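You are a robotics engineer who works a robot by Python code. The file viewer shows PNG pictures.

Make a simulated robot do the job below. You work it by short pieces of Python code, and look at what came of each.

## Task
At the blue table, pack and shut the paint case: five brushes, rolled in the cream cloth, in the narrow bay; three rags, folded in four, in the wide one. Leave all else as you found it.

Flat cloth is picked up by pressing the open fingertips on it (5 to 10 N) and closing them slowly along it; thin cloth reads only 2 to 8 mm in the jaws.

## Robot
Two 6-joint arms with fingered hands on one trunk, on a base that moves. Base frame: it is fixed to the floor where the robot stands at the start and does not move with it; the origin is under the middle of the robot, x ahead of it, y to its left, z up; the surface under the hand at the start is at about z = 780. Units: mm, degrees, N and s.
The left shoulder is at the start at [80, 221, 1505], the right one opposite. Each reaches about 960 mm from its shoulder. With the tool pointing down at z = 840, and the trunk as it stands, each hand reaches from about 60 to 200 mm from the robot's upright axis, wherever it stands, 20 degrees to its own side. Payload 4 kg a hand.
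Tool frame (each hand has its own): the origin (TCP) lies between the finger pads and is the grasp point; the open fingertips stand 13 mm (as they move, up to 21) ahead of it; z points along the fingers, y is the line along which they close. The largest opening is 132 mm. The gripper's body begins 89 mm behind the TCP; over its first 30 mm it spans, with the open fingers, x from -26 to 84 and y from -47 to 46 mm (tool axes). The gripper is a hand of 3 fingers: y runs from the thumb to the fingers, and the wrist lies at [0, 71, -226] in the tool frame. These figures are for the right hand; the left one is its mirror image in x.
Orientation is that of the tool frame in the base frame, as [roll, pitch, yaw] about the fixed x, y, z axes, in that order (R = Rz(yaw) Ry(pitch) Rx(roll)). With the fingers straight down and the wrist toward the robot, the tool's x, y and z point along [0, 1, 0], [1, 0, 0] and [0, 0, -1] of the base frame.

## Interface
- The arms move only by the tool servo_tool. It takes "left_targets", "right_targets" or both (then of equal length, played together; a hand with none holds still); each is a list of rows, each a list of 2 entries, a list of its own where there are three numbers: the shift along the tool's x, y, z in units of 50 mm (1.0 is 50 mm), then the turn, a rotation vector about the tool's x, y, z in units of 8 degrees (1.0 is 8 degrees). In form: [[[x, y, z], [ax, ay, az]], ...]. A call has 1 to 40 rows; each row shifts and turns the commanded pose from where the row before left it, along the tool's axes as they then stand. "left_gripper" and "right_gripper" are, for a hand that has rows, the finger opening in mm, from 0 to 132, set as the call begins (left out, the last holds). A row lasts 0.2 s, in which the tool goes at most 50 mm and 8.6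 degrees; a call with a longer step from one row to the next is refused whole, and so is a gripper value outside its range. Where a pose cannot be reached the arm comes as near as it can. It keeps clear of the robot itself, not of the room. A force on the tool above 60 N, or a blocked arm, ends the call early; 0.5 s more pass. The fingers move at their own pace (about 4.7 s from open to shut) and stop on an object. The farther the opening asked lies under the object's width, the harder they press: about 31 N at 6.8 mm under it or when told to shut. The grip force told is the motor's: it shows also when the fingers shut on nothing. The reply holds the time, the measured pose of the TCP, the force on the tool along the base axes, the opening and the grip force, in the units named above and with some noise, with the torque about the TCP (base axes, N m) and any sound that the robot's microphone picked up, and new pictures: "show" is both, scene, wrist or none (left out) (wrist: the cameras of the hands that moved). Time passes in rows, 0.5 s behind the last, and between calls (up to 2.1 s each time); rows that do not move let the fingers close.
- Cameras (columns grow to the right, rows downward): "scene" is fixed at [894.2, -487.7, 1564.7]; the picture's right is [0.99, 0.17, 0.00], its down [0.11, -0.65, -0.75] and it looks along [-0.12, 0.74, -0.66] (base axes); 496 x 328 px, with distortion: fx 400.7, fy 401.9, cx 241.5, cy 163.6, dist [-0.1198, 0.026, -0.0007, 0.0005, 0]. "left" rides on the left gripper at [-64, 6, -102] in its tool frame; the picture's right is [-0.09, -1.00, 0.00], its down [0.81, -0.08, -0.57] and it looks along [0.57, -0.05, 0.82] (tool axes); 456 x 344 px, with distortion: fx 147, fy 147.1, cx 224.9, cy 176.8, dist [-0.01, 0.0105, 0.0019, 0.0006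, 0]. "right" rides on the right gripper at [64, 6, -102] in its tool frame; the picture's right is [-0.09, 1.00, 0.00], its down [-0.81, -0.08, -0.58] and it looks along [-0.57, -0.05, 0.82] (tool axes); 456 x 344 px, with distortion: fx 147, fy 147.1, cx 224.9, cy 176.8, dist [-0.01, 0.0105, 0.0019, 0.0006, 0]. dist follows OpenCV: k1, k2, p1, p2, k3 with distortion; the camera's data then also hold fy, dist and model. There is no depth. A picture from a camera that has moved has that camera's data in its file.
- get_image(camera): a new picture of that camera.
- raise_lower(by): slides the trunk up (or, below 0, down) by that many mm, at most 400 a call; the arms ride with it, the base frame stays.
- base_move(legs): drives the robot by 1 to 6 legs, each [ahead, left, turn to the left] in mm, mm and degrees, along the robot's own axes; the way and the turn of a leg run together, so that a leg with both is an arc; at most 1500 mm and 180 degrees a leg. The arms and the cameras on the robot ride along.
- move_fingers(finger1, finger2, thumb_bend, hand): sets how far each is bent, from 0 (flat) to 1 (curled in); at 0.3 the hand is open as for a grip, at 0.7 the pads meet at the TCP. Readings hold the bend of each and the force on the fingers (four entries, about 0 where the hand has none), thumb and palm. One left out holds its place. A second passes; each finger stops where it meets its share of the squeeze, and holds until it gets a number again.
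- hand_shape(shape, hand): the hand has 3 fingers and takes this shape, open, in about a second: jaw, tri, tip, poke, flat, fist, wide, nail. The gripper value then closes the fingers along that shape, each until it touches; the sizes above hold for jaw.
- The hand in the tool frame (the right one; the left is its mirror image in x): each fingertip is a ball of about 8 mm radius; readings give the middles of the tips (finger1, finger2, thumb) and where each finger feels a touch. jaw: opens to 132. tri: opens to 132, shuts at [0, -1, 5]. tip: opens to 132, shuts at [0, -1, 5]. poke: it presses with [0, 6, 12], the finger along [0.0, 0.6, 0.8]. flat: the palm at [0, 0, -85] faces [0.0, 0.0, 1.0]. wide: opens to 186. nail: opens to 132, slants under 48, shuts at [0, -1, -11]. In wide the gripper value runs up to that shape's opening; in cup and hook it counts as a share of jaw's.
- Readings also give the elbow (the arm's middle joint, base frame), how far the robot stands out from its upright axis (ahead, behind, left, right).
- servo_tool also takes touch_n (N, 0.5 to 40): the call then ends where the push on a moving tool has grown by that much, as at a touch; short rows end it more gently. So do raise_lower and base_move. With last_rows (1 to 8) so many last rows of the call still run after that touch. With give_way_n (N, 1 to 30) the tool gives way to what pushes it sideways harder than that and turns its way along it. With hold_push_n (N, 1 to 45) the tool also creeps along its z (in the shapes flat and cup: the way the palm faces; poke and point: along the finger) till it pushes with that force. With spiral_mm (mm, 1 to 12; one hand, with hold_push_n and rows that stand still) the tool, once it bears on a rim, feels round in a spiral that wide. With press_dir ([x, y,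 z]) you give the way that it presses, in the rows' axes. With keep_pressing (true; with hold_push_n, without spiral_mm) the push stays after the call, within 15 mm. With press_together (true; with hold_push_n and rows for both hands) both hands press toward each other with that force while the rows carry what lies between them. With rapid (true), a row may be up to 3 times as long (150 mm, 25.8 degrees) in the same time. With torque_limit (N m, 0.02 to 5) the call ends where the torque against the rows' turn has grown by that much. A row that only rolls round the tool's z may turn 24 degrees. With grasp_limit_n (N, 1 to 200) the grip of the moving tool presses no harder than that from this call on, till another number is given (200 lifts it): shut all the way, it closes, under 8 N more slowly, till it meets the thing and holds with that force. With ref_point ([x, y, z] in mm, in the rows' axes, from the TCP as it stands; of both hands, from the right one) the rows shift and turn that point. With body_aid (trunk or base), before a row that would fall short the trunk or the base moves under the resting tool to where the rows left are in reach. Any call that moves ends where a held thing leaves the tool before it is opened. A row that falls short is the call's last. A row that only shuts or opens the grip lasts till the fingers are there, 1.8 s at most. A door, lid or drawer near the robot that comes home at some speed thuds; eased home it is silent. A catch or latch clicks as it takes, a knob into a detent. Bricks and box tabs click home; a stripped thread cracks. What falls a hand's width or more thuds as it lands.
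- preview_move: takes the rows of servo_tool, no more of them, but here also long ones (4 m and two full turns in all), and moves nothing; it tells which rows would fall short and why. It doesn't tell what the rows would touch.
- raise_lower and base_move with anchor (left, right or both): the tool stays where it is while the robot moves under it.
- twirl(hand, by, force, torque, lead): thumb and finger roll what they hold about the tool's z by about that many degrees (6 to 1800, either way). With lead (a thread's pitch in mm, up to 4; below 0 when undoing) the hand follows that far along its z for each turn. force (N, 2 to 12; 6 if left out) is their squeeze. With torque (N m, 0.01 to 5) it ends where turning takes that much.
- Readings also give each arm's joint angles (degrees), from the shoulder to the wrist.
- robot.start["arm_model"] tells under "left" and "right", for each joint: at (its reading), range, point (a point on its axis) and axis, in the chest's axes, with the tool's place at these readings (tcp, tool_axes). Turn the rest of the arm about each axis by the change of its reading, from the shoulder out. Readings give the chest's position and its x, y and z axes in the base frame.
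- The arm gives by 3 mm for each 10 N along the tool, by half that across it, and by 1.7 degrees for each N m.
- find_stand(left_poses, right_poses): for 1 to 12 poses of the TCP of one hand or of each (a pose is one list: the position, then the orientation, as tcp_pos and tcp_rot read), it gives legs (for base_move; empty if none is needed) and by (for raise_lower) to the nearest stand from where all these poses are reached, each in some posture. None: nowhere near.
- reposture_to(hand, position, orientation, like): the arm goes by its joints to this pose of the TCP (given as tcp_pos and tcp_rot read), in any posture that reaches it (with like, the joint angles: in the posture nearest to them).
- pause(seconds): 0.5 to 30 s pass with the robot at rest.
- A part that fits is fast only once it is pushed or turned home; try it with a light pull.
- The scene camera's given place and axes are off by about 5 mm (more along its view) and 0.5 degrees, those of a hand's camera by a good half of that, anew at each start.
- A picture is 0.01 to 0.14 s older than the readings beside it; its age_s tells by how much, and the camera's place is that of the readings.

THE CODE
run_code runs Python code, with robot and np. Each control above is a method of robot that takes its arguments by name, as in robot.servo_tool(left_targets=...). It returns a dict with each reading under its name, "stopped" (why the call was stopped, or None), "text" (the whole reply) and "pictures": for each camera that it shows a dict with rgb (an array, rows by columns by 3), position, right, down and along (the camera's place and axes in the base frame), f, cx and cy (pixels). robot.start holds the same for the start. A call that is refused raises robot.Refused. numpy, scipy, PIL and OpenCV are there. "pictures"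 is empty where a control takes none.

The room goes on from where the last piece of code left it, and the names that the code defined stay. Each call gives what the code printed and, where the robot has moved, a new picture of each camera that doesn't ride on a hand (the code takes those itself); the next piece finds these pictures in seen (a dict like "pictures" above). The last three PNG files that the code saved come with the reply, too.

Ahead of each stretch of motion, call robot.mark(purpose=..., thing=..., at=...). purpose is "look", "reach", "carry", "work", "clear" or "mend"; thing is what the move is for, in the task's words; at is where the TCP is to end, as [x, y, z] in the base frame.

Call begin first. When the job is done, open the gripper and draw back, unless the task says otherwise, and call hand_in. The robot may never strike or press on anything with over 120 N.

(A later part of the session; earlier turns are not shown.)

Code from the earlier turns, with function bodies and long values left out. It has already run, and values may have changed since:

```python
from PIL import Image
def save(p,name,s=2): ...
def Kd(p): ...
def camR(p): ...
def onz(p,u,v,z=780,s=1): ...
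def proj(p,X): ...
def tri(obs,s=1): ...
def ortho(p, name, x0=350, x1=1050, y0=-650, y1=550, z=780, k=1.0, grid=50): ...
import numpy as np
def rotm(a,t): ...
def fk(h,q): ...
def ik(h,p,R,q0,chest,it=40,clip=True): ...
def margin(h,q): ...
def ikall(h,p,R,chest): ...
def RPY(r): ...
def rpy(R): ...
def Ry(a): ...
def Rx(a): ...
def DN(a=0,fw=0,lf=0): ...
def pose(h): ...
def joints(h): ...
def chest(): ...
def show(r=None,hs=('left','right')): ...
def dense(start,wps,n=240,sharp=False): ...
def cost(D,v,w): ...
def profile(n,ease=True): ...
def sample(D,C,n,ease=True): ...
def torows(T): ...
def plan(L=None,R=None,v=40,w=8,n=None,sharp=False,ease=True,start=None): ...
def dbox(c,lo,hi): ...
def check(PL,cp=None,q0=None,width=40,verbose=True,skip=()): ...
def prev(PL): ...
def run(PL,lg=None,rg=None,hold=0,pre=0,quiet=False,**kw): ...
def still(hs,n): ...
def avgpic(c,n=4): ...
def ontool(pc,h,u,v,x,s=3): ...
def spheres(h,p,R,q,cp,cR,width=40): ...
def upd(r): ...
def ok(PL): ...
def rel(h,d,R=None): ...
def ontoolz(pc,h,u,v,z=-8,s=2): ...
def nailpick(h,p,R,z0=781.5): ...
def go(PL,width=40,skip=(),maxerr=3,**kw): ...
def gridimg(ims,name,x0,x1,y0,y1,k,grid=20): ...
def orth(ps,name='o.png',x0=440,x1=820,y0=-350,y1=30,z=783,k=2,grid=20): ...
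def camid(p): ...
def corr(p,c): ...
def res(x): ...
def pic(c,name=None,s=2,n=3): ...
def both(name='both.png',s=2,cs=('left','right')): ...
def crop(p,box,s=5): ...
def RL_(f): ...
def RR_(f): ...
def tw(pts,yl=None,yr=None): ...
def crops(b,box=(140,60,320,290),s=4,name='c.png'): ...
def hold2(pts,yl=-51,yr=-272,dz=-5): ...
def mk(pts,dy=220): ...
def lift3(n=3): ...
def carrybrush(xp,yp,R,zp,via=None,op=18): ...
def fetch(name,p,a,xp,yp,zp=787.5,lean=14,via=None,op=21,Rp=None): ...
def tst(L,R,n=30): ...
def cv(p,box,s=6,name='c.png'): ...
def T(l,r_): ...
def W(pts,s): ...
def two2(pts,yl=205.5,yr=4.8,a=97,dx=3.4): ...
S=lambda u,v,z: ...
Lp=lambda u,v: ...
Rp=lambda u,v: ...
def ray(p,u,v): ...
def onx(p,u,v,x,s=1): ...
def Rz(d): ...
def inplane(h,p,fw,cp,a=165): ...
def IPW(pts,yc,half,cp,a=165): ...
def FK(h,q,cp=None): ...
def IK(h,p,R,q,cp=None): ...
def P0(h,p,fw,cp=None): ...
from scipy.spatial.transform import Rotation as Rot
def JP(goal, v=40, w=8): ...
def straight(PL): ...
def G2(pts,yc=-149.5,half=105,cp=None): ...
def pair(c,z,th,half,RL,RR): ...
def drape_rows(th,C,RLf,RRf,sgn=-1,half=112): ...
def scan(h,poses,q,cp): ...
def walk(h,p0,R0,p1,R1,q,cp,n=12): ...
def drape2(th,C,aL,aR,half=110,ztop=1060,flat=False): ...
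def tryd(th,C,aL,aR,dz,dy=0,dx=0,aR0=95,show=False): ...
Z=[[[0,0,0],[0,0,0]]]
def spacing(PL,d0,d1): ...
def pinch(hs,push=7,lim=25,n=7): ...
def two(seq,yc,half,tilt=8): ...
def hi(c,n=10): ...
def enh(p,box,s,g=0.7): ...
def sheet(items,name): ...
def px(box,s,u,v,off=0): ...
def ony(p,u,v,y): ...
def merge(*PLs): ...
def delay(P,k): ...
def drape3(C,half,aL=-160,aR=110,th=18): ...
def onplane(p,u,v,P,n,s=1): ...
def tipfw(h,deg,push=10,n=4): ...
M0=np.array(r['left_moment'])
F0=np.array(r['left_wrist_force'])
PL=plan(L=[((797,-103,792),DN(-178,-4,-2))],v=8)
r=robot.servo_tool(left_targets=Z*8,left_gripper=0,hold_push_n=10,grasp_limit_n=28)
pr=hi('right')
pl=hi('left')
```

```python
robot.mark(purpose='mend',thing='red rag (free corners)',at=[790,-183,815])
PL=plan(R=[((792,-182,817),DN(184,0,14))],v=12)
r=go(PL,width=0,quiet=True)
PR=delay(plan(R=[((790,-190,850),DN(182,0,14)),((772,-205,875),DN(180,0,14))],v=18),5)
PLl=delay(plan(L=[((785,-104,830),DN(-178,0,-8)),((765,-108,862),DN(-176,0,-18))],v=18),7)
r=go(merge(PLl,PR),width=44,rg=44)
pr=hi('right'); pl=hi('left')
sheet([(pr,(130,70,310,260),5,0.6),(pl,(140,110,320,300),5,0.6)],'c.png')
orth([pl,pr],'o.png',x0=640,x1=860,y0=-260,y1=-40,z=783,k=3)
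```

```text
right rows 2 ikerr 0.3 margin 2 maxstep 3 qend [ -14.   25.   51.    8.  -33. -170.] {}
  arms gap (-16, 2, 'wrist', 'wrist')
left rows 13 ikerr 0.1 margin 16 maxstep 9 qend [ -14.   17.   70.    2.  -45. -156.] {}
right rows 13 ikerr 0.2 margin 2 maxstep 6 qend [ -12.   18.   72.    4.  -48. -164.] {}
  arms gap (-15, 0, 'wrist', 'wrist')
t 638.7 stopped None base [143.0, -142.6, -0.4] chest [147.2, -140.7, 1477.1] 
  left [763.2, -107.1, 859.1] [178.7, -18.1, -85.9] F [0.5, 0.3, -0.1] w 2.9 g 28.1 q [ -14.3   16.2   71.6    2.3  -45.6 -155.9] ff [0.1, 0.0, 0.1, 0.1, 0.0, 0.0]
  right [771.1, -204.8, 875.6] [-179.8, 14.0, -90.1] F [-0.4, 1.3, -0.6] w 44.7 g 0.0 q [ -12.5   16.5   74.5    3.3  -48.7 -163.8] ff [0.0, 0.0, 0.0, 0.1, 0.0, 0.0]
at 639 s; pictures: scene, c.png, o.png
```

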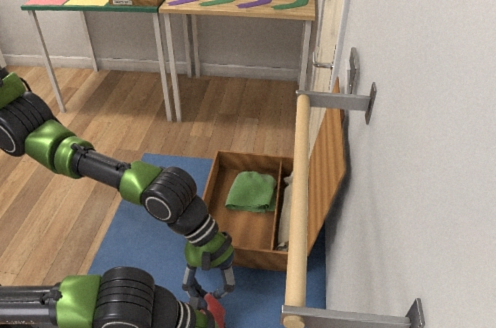

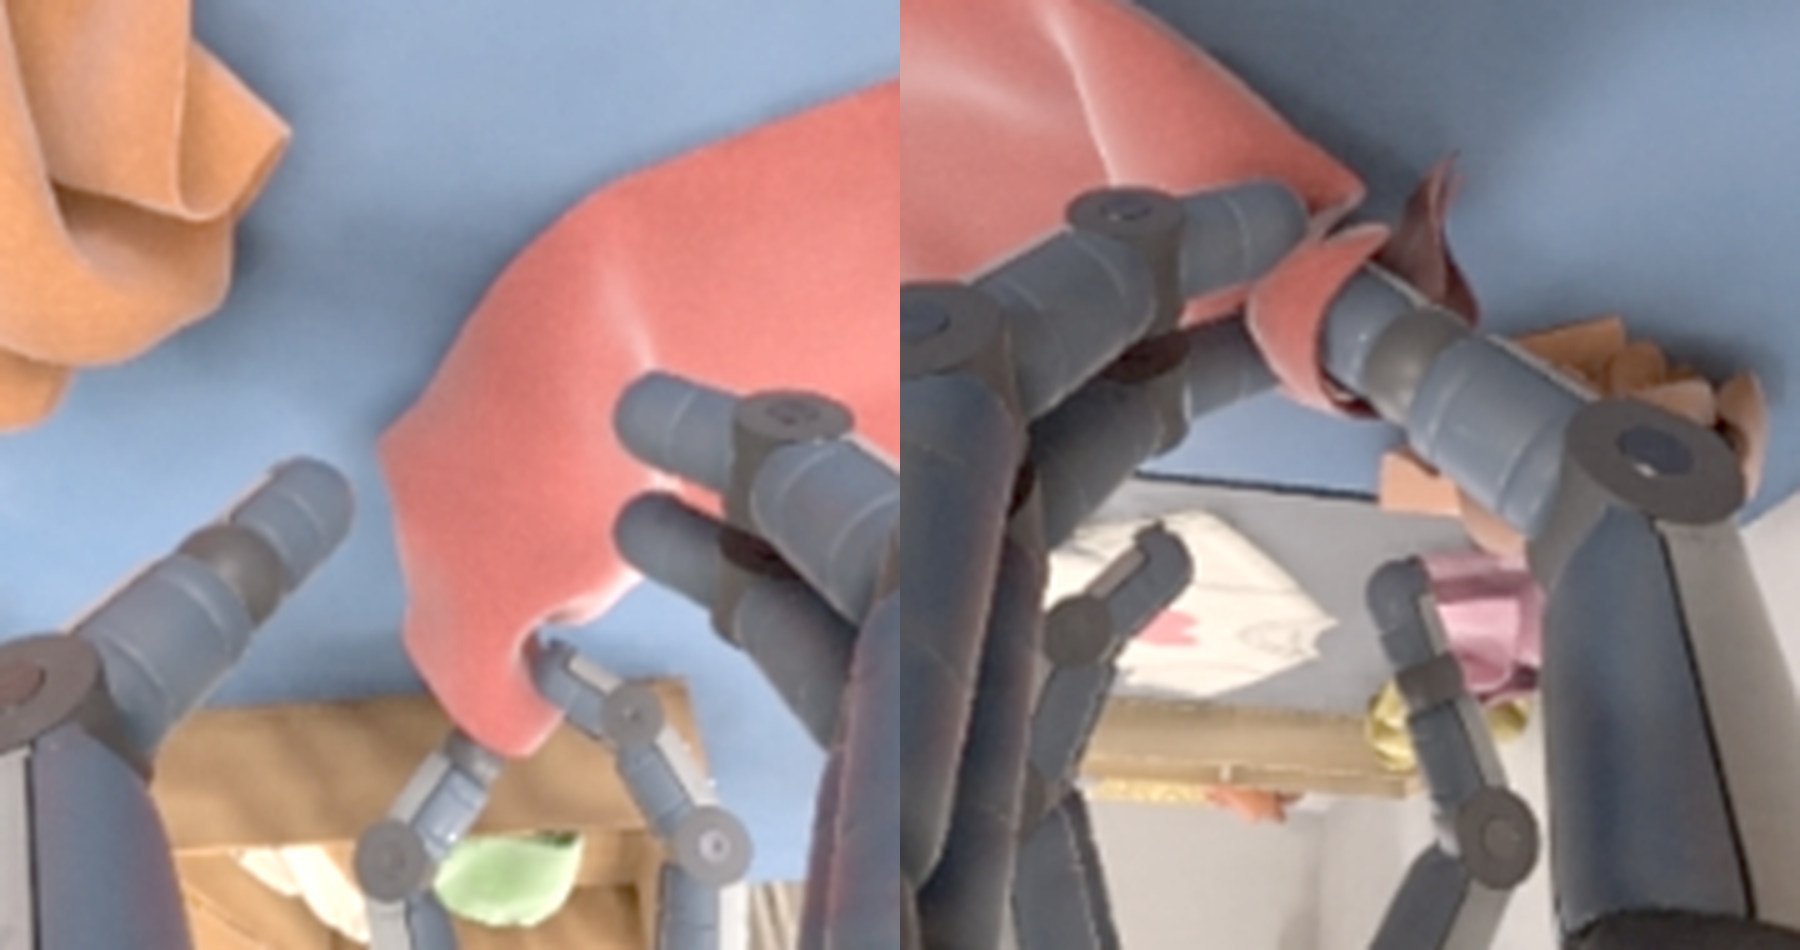

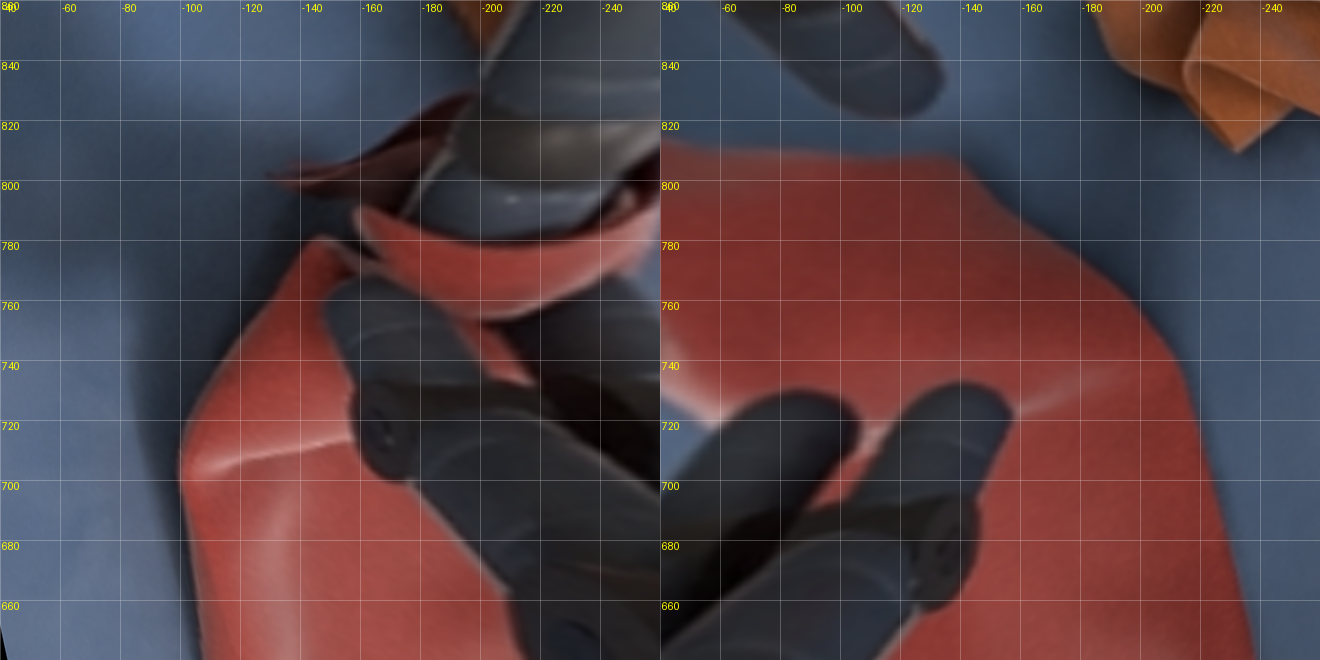

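```python
robot.mark(purpose='mend',thing='red rag (free corners)',at=[758,-52,828])
PL=plan(L=[((757,-108,895),DN(-176,0,-14)),((756,-85,875),DN(-172,0,-12)),((758,-52,830),DN(-166,0,-10))],R=[((765,-185,875),DN(184,0,12))],v=18)
r=go(PL,width=44)
pr=hi('right'); pl=hi('left')
sheet([(pr,(130,70,310,260),5,0.6),(pl,(140,110,320,300),5,0.6)],'c.png')
orth([pl,pr],'o.png',x0=640,x1=860,y0=-240,y1=-20,z=783,k=3)
```

```text
left rows 9 ikerr 0.3 margin 16 maxstep 4 qend [ -13.   17.   67.  -13.  -47. -144.] {}
right rows 9 ikerr 0.1 margin 6 maxstep 0 qend [ -15.   17.   73.    2.  -48. -166.] {}
  arms gap (33, 4, 'wrist', 'wrist')
t 641.1 stopped None base [143.0, -142.6, -0.4] chest [147.1, -140.5, 1477.1] 
  left [757.4, -51.6, 829.4] [177.8, -9.7, -75.7] F [0.2, -0.1, 0.6] w 2.9 g 27.6 q [ -13.1   15.5   69.   -13.   -47.4 -143.4] ff [0.0, 0.0, 0.1, 0.1, 0.0, 0.0]
  right [765.3, -185.1, 874.7] [-179.2, 11.6, -85.8] F [0.0, -0.4, -0.2] w 44.7 g 0.1 q [ -15.3   16.7   74.2    2.   -48.7 -165.6] ff [0.0, 0.2, 0.1, 0.0, 0.0, 0.1]
at 641 s; pictures: scene, c.png, o.png
```

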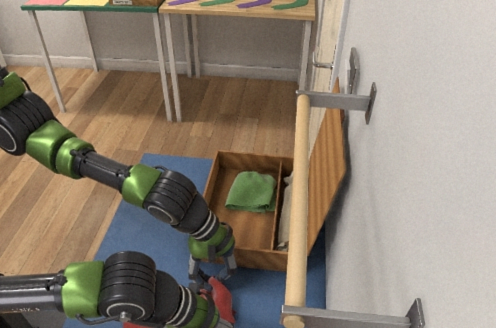

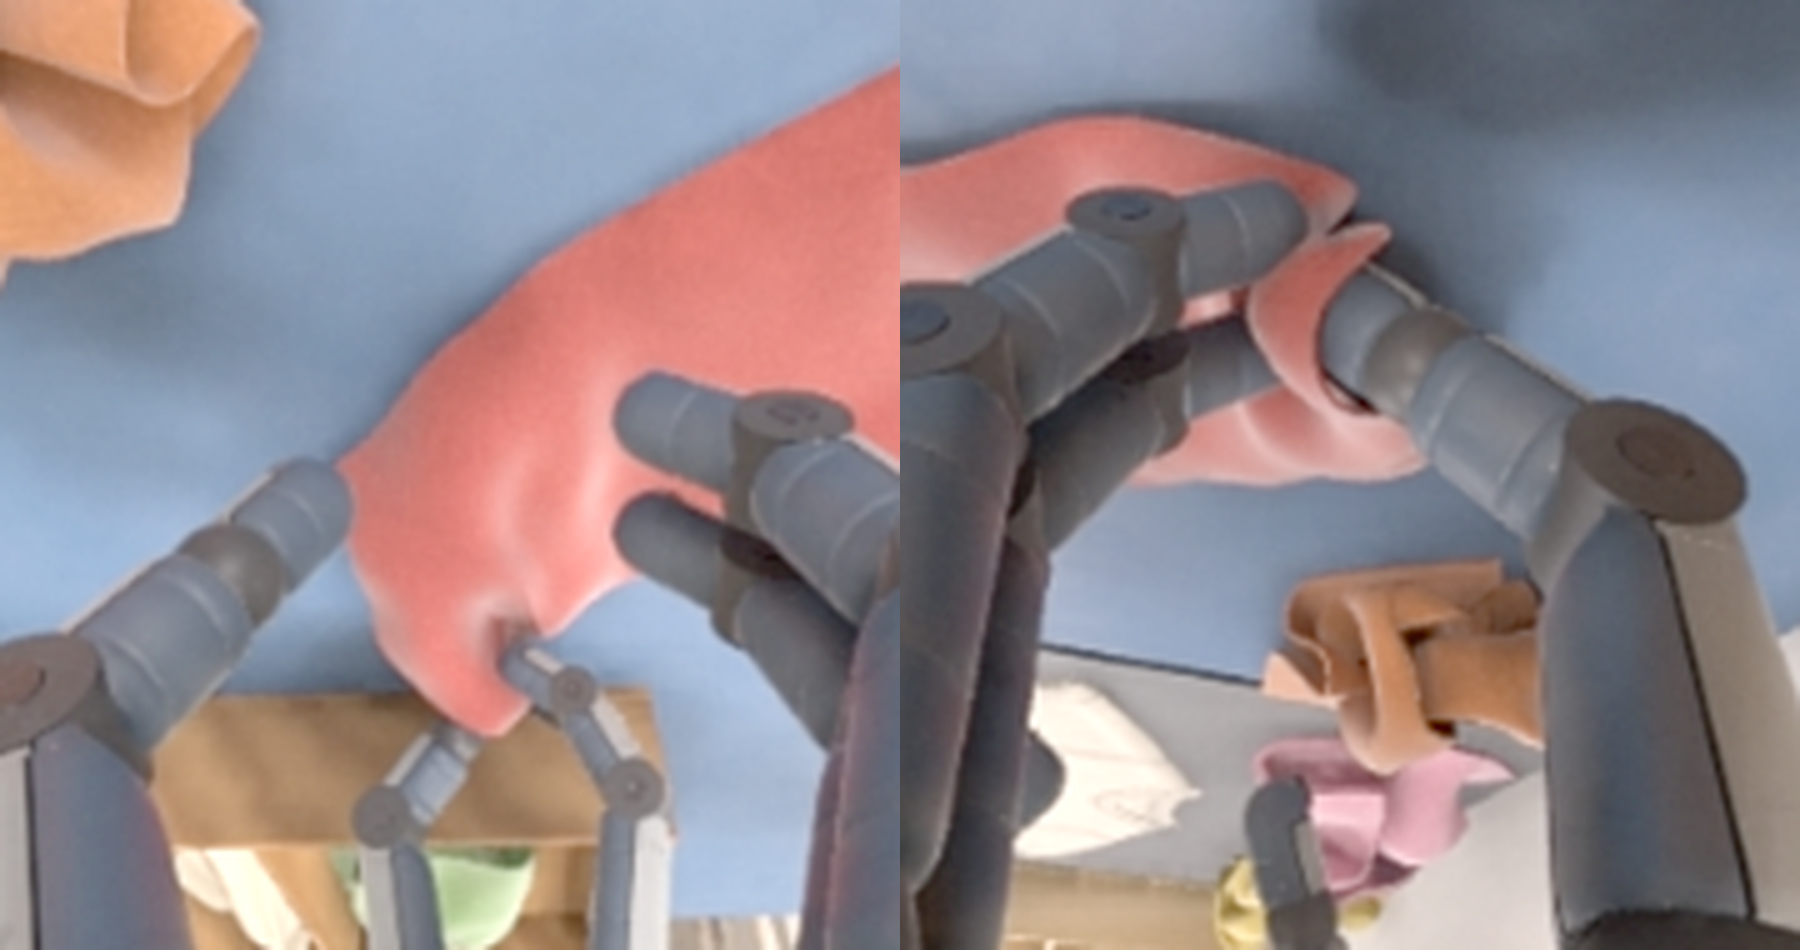

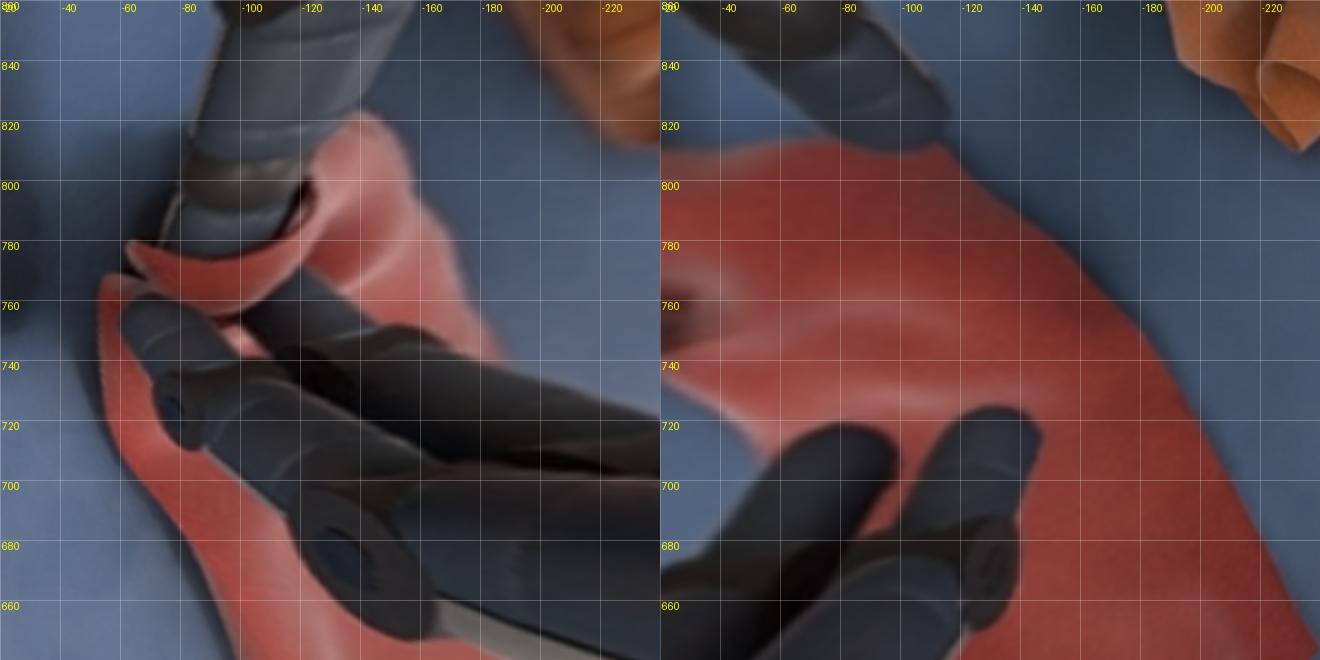

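```python
pr=pic('right',n=16); pl=pic('left',n=16); s=pic('scene',n=16)
def enh2(p,box,s):
    import cv2
    x0,y0,x1,y1=box; a=p['rgb'][y0:y1,x0:x1].astype(np.float32)
    a=cv2.resize(a,None,fx=s,fy=s,interpolation=cv2.INTER_CUBIC); b=cv2.GaussianBlur(a,(0,0),s*2.5)
    a=a+1.5*(a-b); a=np.clip(a/np.percentile(a,99.5),0,1)**0.75
    return (a*255).astype(np.uint8)
def sheet2(items,name):
    ims=[enh2(*it) for it in items]
    H=max(i.shape[0] for i in ims); Image.fromarray(np.hstack([np.pad(i,((0,H-i.shape[0]),(0,0),(0,0))) for i in ims])).save(name)
sheet2([(pr,(185,110,265,225),8),(pl,(180,150,260,220),8),(s,(195,270,245,328),10)],'c.png')
```

```text
at 641 s; pictures: c.png
```

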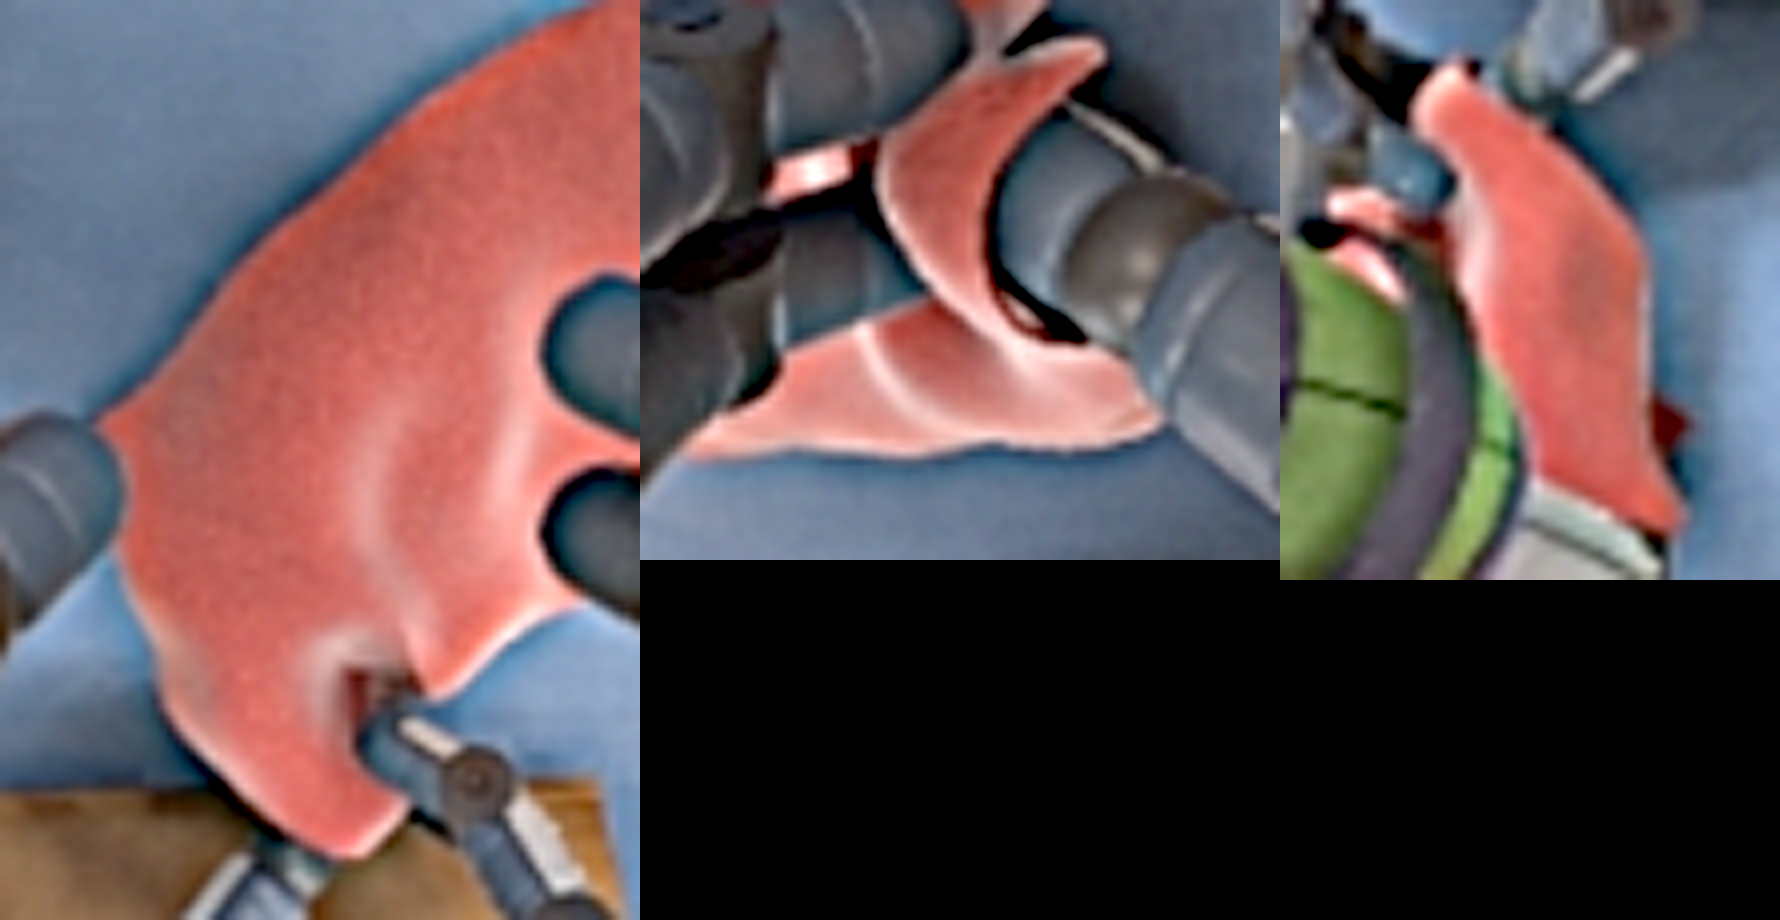

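```python
bR=(185,110); bS=(195,270); bL=(180,150)
print(tri([(pr,*px(bR,8,98,425)),(s,*px(bS,10,1685,522,1280))]))
print(tri([(pr,*px(bR,8,165,705)),(s,*px(bS,10,1645,250,1280))]))
print(onz(s,*px(bS,10,1695,425,1280),783),onz(s,*px(bS,10,1652,395,1280),783),onz(s,*px(bS,10,1660,465,1280),783))
print(tri([(pr,*px(bR,8,98,425)),(pl,*px(bL,8,1160,415,640))]))
```

```text
(array([ 814.8, -104.2,  773.3]), [0.0, 0.0])
(array([800.6, -69.4, 821.1]), [0.5, 0.5])
[814.1 -87.1 783. ] [803.9 -81.8 783. ] [808.5 -97.3 783. ]
(array([ 811.8, -121.7,  794.9]), [2.7, 2.7])
at 641 s; pictures: none, as the robot has not moved
```

```python
robot.mark(purpose='mend',thing='red rag (near end)',at=[600,-205,860])
PL=plan(L=[((768,-38,815),DN(-166,0,-5))],R=[((715,-205,880),DN(184,0,8))],v=18)
r=go(PL,width=0,quiet=True)
PLl=delay(plan(L=[((762,-38,860),DN(-166,0,-8)),((640,-60,900),DN(-170,0,-20))],v=30),4)
PR=plan(R=[((600,-215,860),DN(192,0,3))],v=20)
r=go(merge(PLl,PR),width=36,lg=36,rg=36)
ps=both('b.png'); pl,pr=ps
orth([pl,pr],'o.png',x0=440,x1=840,y0=-320,y1=-20,z=783,k=2)
```

```text
left rows 5 ikerr 0.1 margin 29 maxstep 2 qend [ -13.   19.   61.  -19.  -45. -141.] {}
right rows 5 ikerr 0.1 margin 6 maxstep 3 qend [ -16.    9.   85.   -2.  -53. -165.] {}
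left rows 12 ikerr 0.1 margin 21 maxstep 9 qend [ -12.   -4.  103.    2.  -58. -151.] {}
right rows 12 ikerr 0.1 margin 4 maxstep 3 qend [ -21.   -7.  101.   -5.  -53. -168.] {}
t 645.4 stopped None base [143.0, -142.6, -0.4] chest [145.2, -140.5, 1477.1] 
  left [639.8, -59.8, 900.5] [176.1, -19.6, -79.3] F [0.6, -0.5, 0.2] w 37.4 g 0.1 q [ -11.9   -4.3  103.5    1.4  -58.8 -151. ] ff [0.1, 0.0, 0.0, 0.0, 0.0, 0.0]
  right [600.5, -214.9, 860.6] [-179.5, 2.9, -77.9] F [0.6, 0.1, -0.4] w 35.4 g 0.2 q [ -21.6   -7.8  101.7   -4.7  -53.4 -168.4] ff [0.0, 0.0, 0.1, 0.1, 0.1, 0.1]
at 645 s; pictures: scene, b.png, o.png
```

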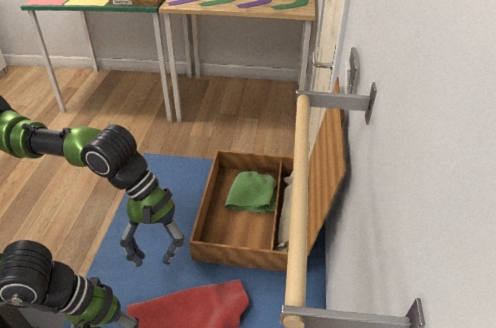

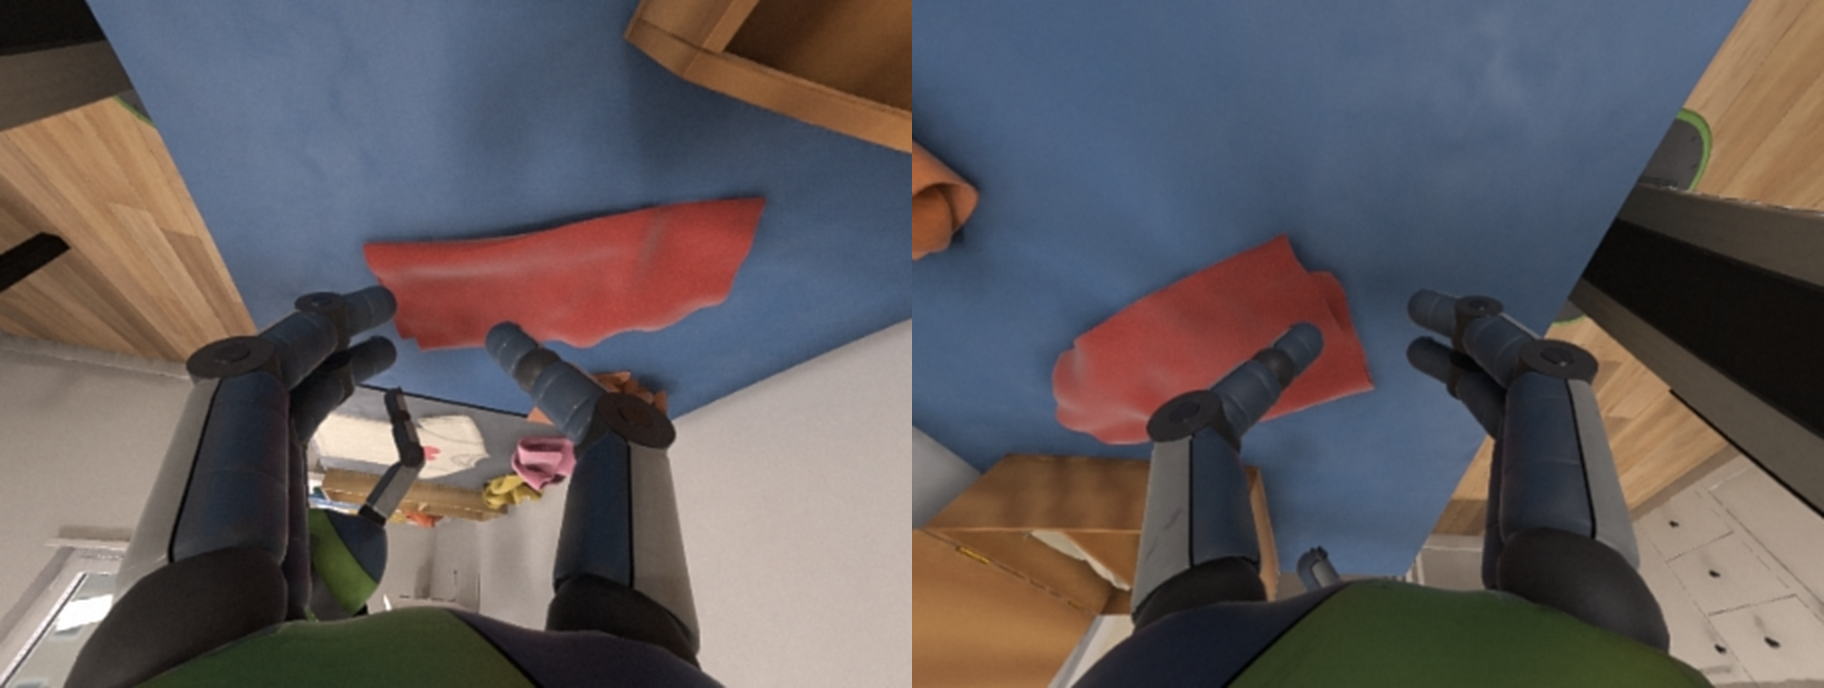

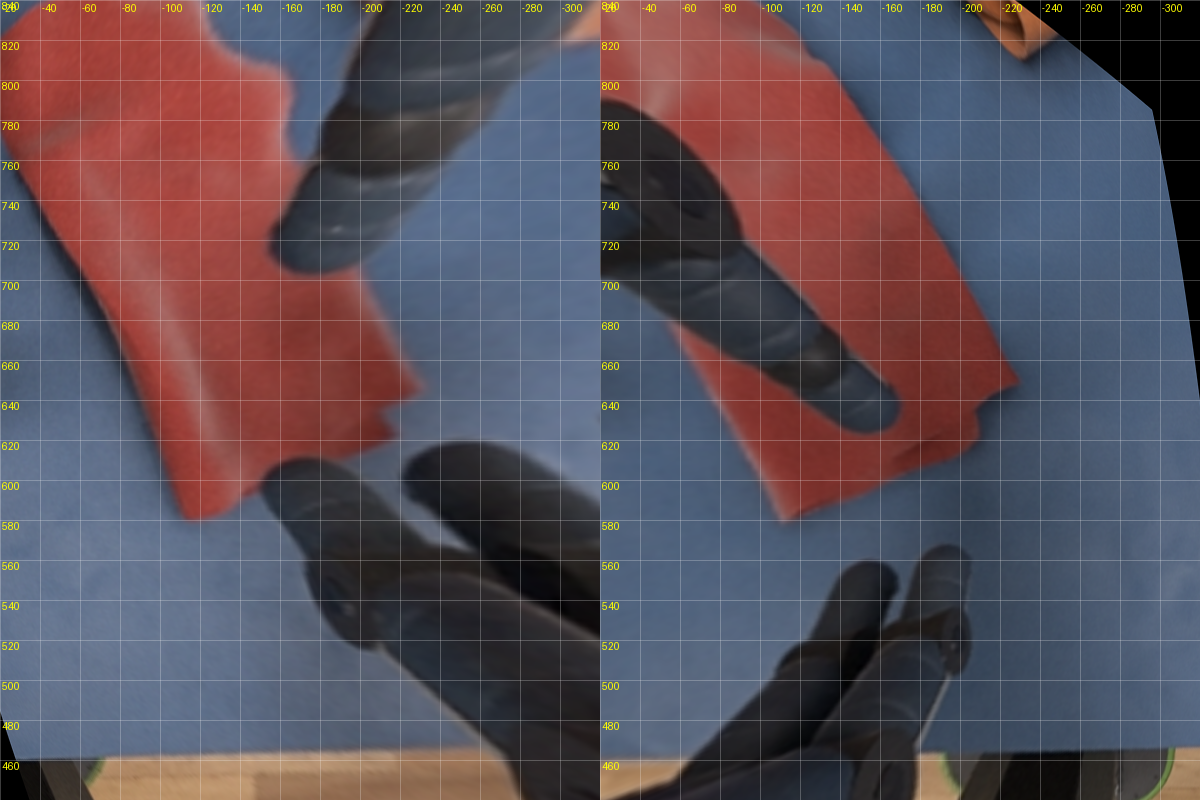

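```python
c0,cR=chest(); pL,RL=pose('left'); qL0=joints('left'); pR,RR=pose('right'); qR0=joints('right')
print(onz(pr,1763-912,0+2,780,2),onz(pr,1420-912,572,780,2),onz(pl,130,110,780,2),onz(pl,255,335,780,2))
for fw in (35,50,65):
    PL=plan(L=[((470,-100,880),DN(-180,fw*.6,-7)),((447,-100,783),DN(-180,fw,-7))],R=[((470,-190,880),DN(180,fw*.6,7)),((449,-190,783),DN(180,fw,7))],v=45)
    print('fw',fw); check(PL,width=50); print(ok(PL))
```

```text
[ 460. -337.  780.] [424.6 348.6 780. ] [449.5 -68.9 780. ] [ 459.  -276.3  780. ]
fw 35
left rows 9 ikerr 0.2 margin 22 maxstep 18 qend [-77. -24.  86. -83. -70. -58.] {}
right rows 9 ikerr 0.3 margin 7 maxstep 22 qend [-75. -25.  87. -84. -68. -58.] {}
  arms gap (-12, 9, 'wrist', 'wrist')
True
fw 50
left rows 10 ikerr 0.1 margin 20 maxstep 19 qend [-87. -18.  71. -91. -88. -46.] {}
right rows 10 ikerr 0.2 margin 7 maxstep 22 qend [-86. -19.  72. -92. -87. -46.] {}
  arms gap (-34, 10, 'wrist', 'wrist')
True
fw 65
left rows 11 ikerr 0.2 margin 11 maxstep 22 qend [ -93.   -8.   48.  -96. -104.  -34.] {}
right rows 11 ikerr 0.2 margin 7 maxstep 24 qend [ -92.   -9.   49.  -97. -104.  -34.] {}
  arms gap (-56, 11, 'wrist', 'wrist')
True
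at 645 s; pictures: scene
```

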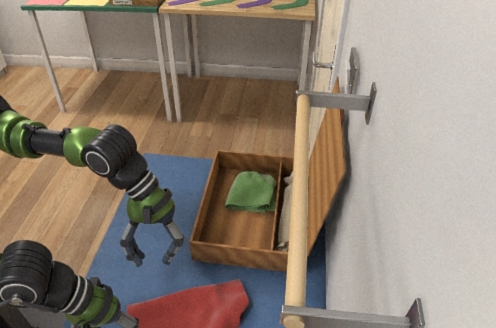

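```python
def balance(h,push=10,tries=3):
    # thumb stands on bare table: share the load between thumb and fingers
    r=robot.servo_tool(**{h+'_targets':Z*4},hold_push_n=push); upd(r)
    for i in range(tries):
        f=r[h+'_finger forces']; print(r[h+'_tcp_pos'],f,r[h+'_moment'],r[h+'_wrist_force'])
        if 2<=f[4]<=7: break
        d=0.8 if f[4]>7 else -0.8   # >0: thumb side up
        r=robot.servo_tool(**{h+'_targets':[[[0,0,0],[d/8,0,0]]]+Z*2},hold_push_n=push); upd(r)
    print(r[h+'_finger forces']); return r
def shut(hs,push=10,n=8,lim=28):
    kw={h+'_targets':Z*n for h in hs}; kw.update({h+'_gripper':0 for h in hs})
    r=robot.servo_tool(hold_push_n=push,grasp_limit_n=lim,**kw); upd(r)
    for h in hs: print(h,r[h+'_tcp_pos'],'w',r[h+'_width'],r[h+'_fingertips'],r[h+'_finger forces'])
    return r
# check the sign: +rotation about tool x lifts which side?
Rt=DN(115)@Rot.from_rotvec([np.radians(1),0,0]).as_matrix(); print('thumb z change',(Rt@[0,-26,4]-DN(115)@[0,-26,4])[2])
robot.mark(purpose='mend',thing='red rag (top corner)',at=[658,-214,796])
PL=plan(R=[((640,-218,850),DN(145,0,1)),((658,-214,810),DN(115,0,0))],v=25)
r=go(PL,width=36,quiet=True)
r=go(plan(R=[((658,-214,792),DN(115,0,0))],v=8),width=36,touch_n=3,quiet=True)
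r=robot.servo_tool(right_targets=Z*4,hold_push_n=10); upd(r); print(r['right_tcp_pos'],r['right_finger forces'],r['right_moment'])
ps=both('b.png'); pl,pr=ps
```

```text
thumb z change 0.4543717867438062
right rows 12 ikerr 0.3 margin 7 maxstep 10 qend [-28.  14.  67. -40. -85. -83.] {}
  arms gap (15, 12, 'palm', 'wrist')
right rows 3 ikerr 0.1 margin 31 maxstep 2 qend [-28.  15.  63. -40. -83. -81.] {}
  arms gap (16, 1, 'palm', 'wrist')
[658.6, -213.0, 795.5] [0.0, 0.0, 0.1, 0.0, 0.1, 0.1] [0.15, 0.13, 0.04]
at 651 s; pictures: scene, b.png
```

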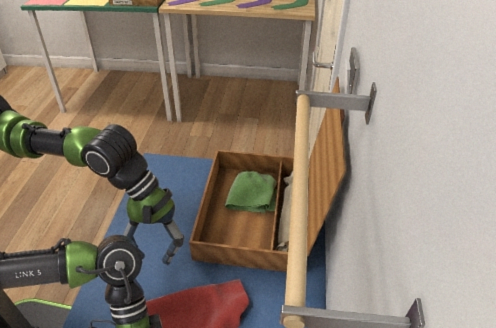

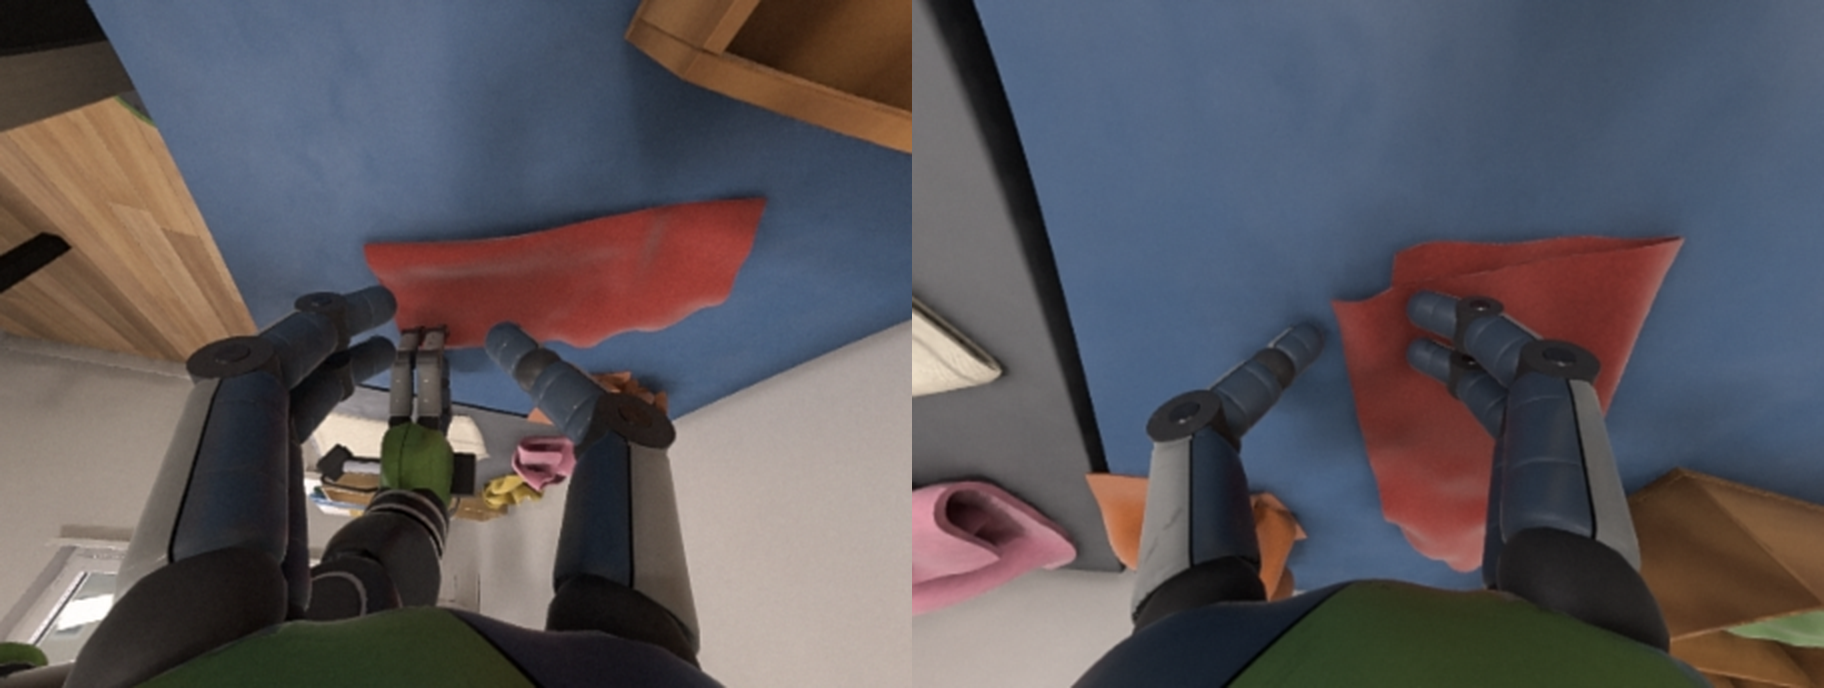

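```python
r=robot.servo_tool(right_targets=[[[0,0,0],[-1.0/8,0,0]]]+Z*2,hold_push_n=10); upd(r); print(r['right_finger forces'])
if r['right_finger forces'][4]<2:
    r=robot.servo_tool(right_targets=[[[0,0,0],[-0.9/8,0,0]]]+Z*2,hold_push_n=10); upd(r); print(r['right_finger forces'])
robot.mark(purpose='work',thing='red rag (top corner)',at=[658,-214,795])
r=shut(['right'])
pr=hi('right'); sheet([(pr,(170,90,370,230),7,0.6)],'c.png')
```

```text
[0.0, 0.1, 0.0, 0.0, 0.0, 0.0]
[0.0, 0.0, 0.0, 0.0, 2.3, 0.0]
right [659.0, -213.1, 794.6] w 0.0 [[11.9, 6.0, 4.1], [-11.4, 6.3, 4.7], [0.1, -5.5, 2.9]] [0.1, 0.0, 0.0, 0.1, 0.0, 0.0]
at 656 s; pictures: scene, c.png
```

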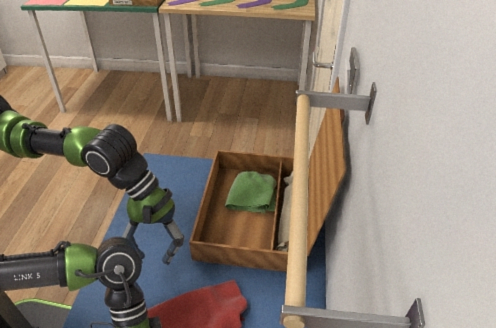

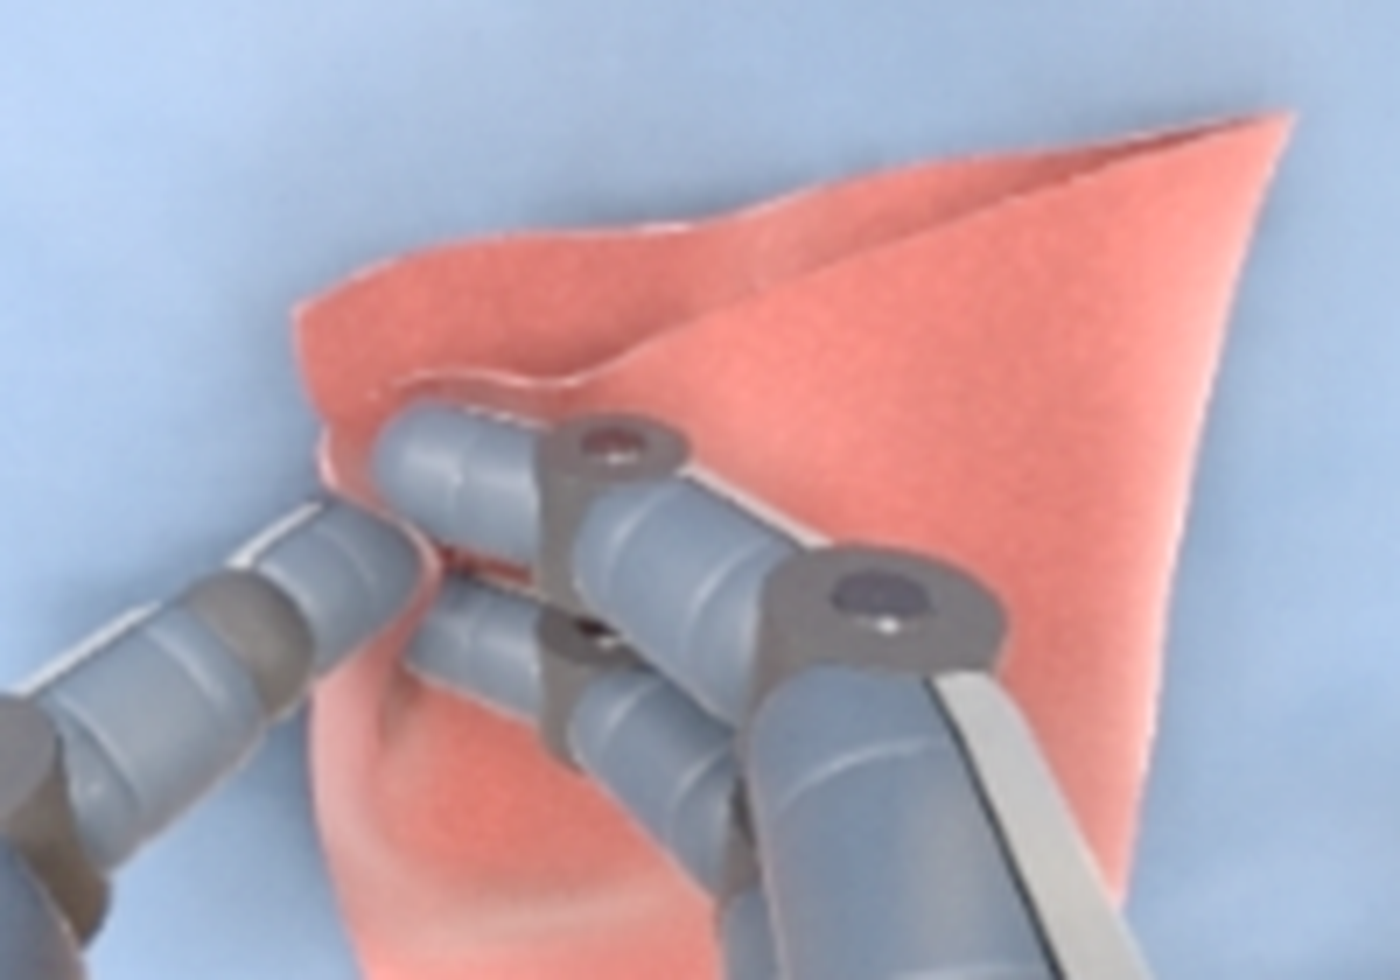

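```python
bR=(170,90)
Lc=onz(pr,*px(bR,7,297,315),785); Fc=onz(pr,*px(bR,7,1297,110),786); print(Lc,Fc)
e2=(Lc-Fc); e2[2]=0; e2/=np.linalg.norm(e2); e1=np.array([-e2[1],e2[0],0]); print(e1,e2)
T=Lc+17*e1-22*e2; print(T)
def at(P,z): return (P[0],P[1],z)
robot.mark(purpose='mend',thing='red rag (top corner)',at=[round(T[0]),round(T[1]),812])
p0=pose('right')[0]
PL=plan(R=[(at(p0-12*e2,835),DN(115,0,0)),(at(T-45*e2,862),DN(114,0,0)),(at(T-15*e2,838),DN(113,0,0)),(at(T,812),DN(113,0,0))],v=16)
r=go(PL,width=0)
ps=both('b.png'); pl,pr=ps
orth([pl,pr],'o.png',x0=540,x1=860,y0=-280,y1=0,z=783,k=2)
```

```text
[ 636.  -230.8  785. ] [ 581.7 -140.9  786. ]
[0.9 0.5 0. ] [ 0.5 -0.9  0. ]
[ 639.2 -203.2  785. ]
right rows 13 ikerr 0.3 margin 17 maxstep 3 qend [-30.  12.  70. -40. -88. -80.] {}
  arms gap (-27, 8, 'wrist', 'wrist')
t 659.3 stopped None base [143.0, -142.6, -0.4] chest [146.0, -140.1, 1477.1] 
  right [638.1, -204.2, 807.3] [-179.8, -0.4, -157.0] F [0.2, 0.5, -1.5] w 0.0 g 27.6 q [-30.2  11.8  70.4 -39.8 -88.7 -79.8] ff [0.0, 0.1, 0.0, 0.0, 0.0, 0.0]
at 659 s; pictures: scene, b.png, o.png
```

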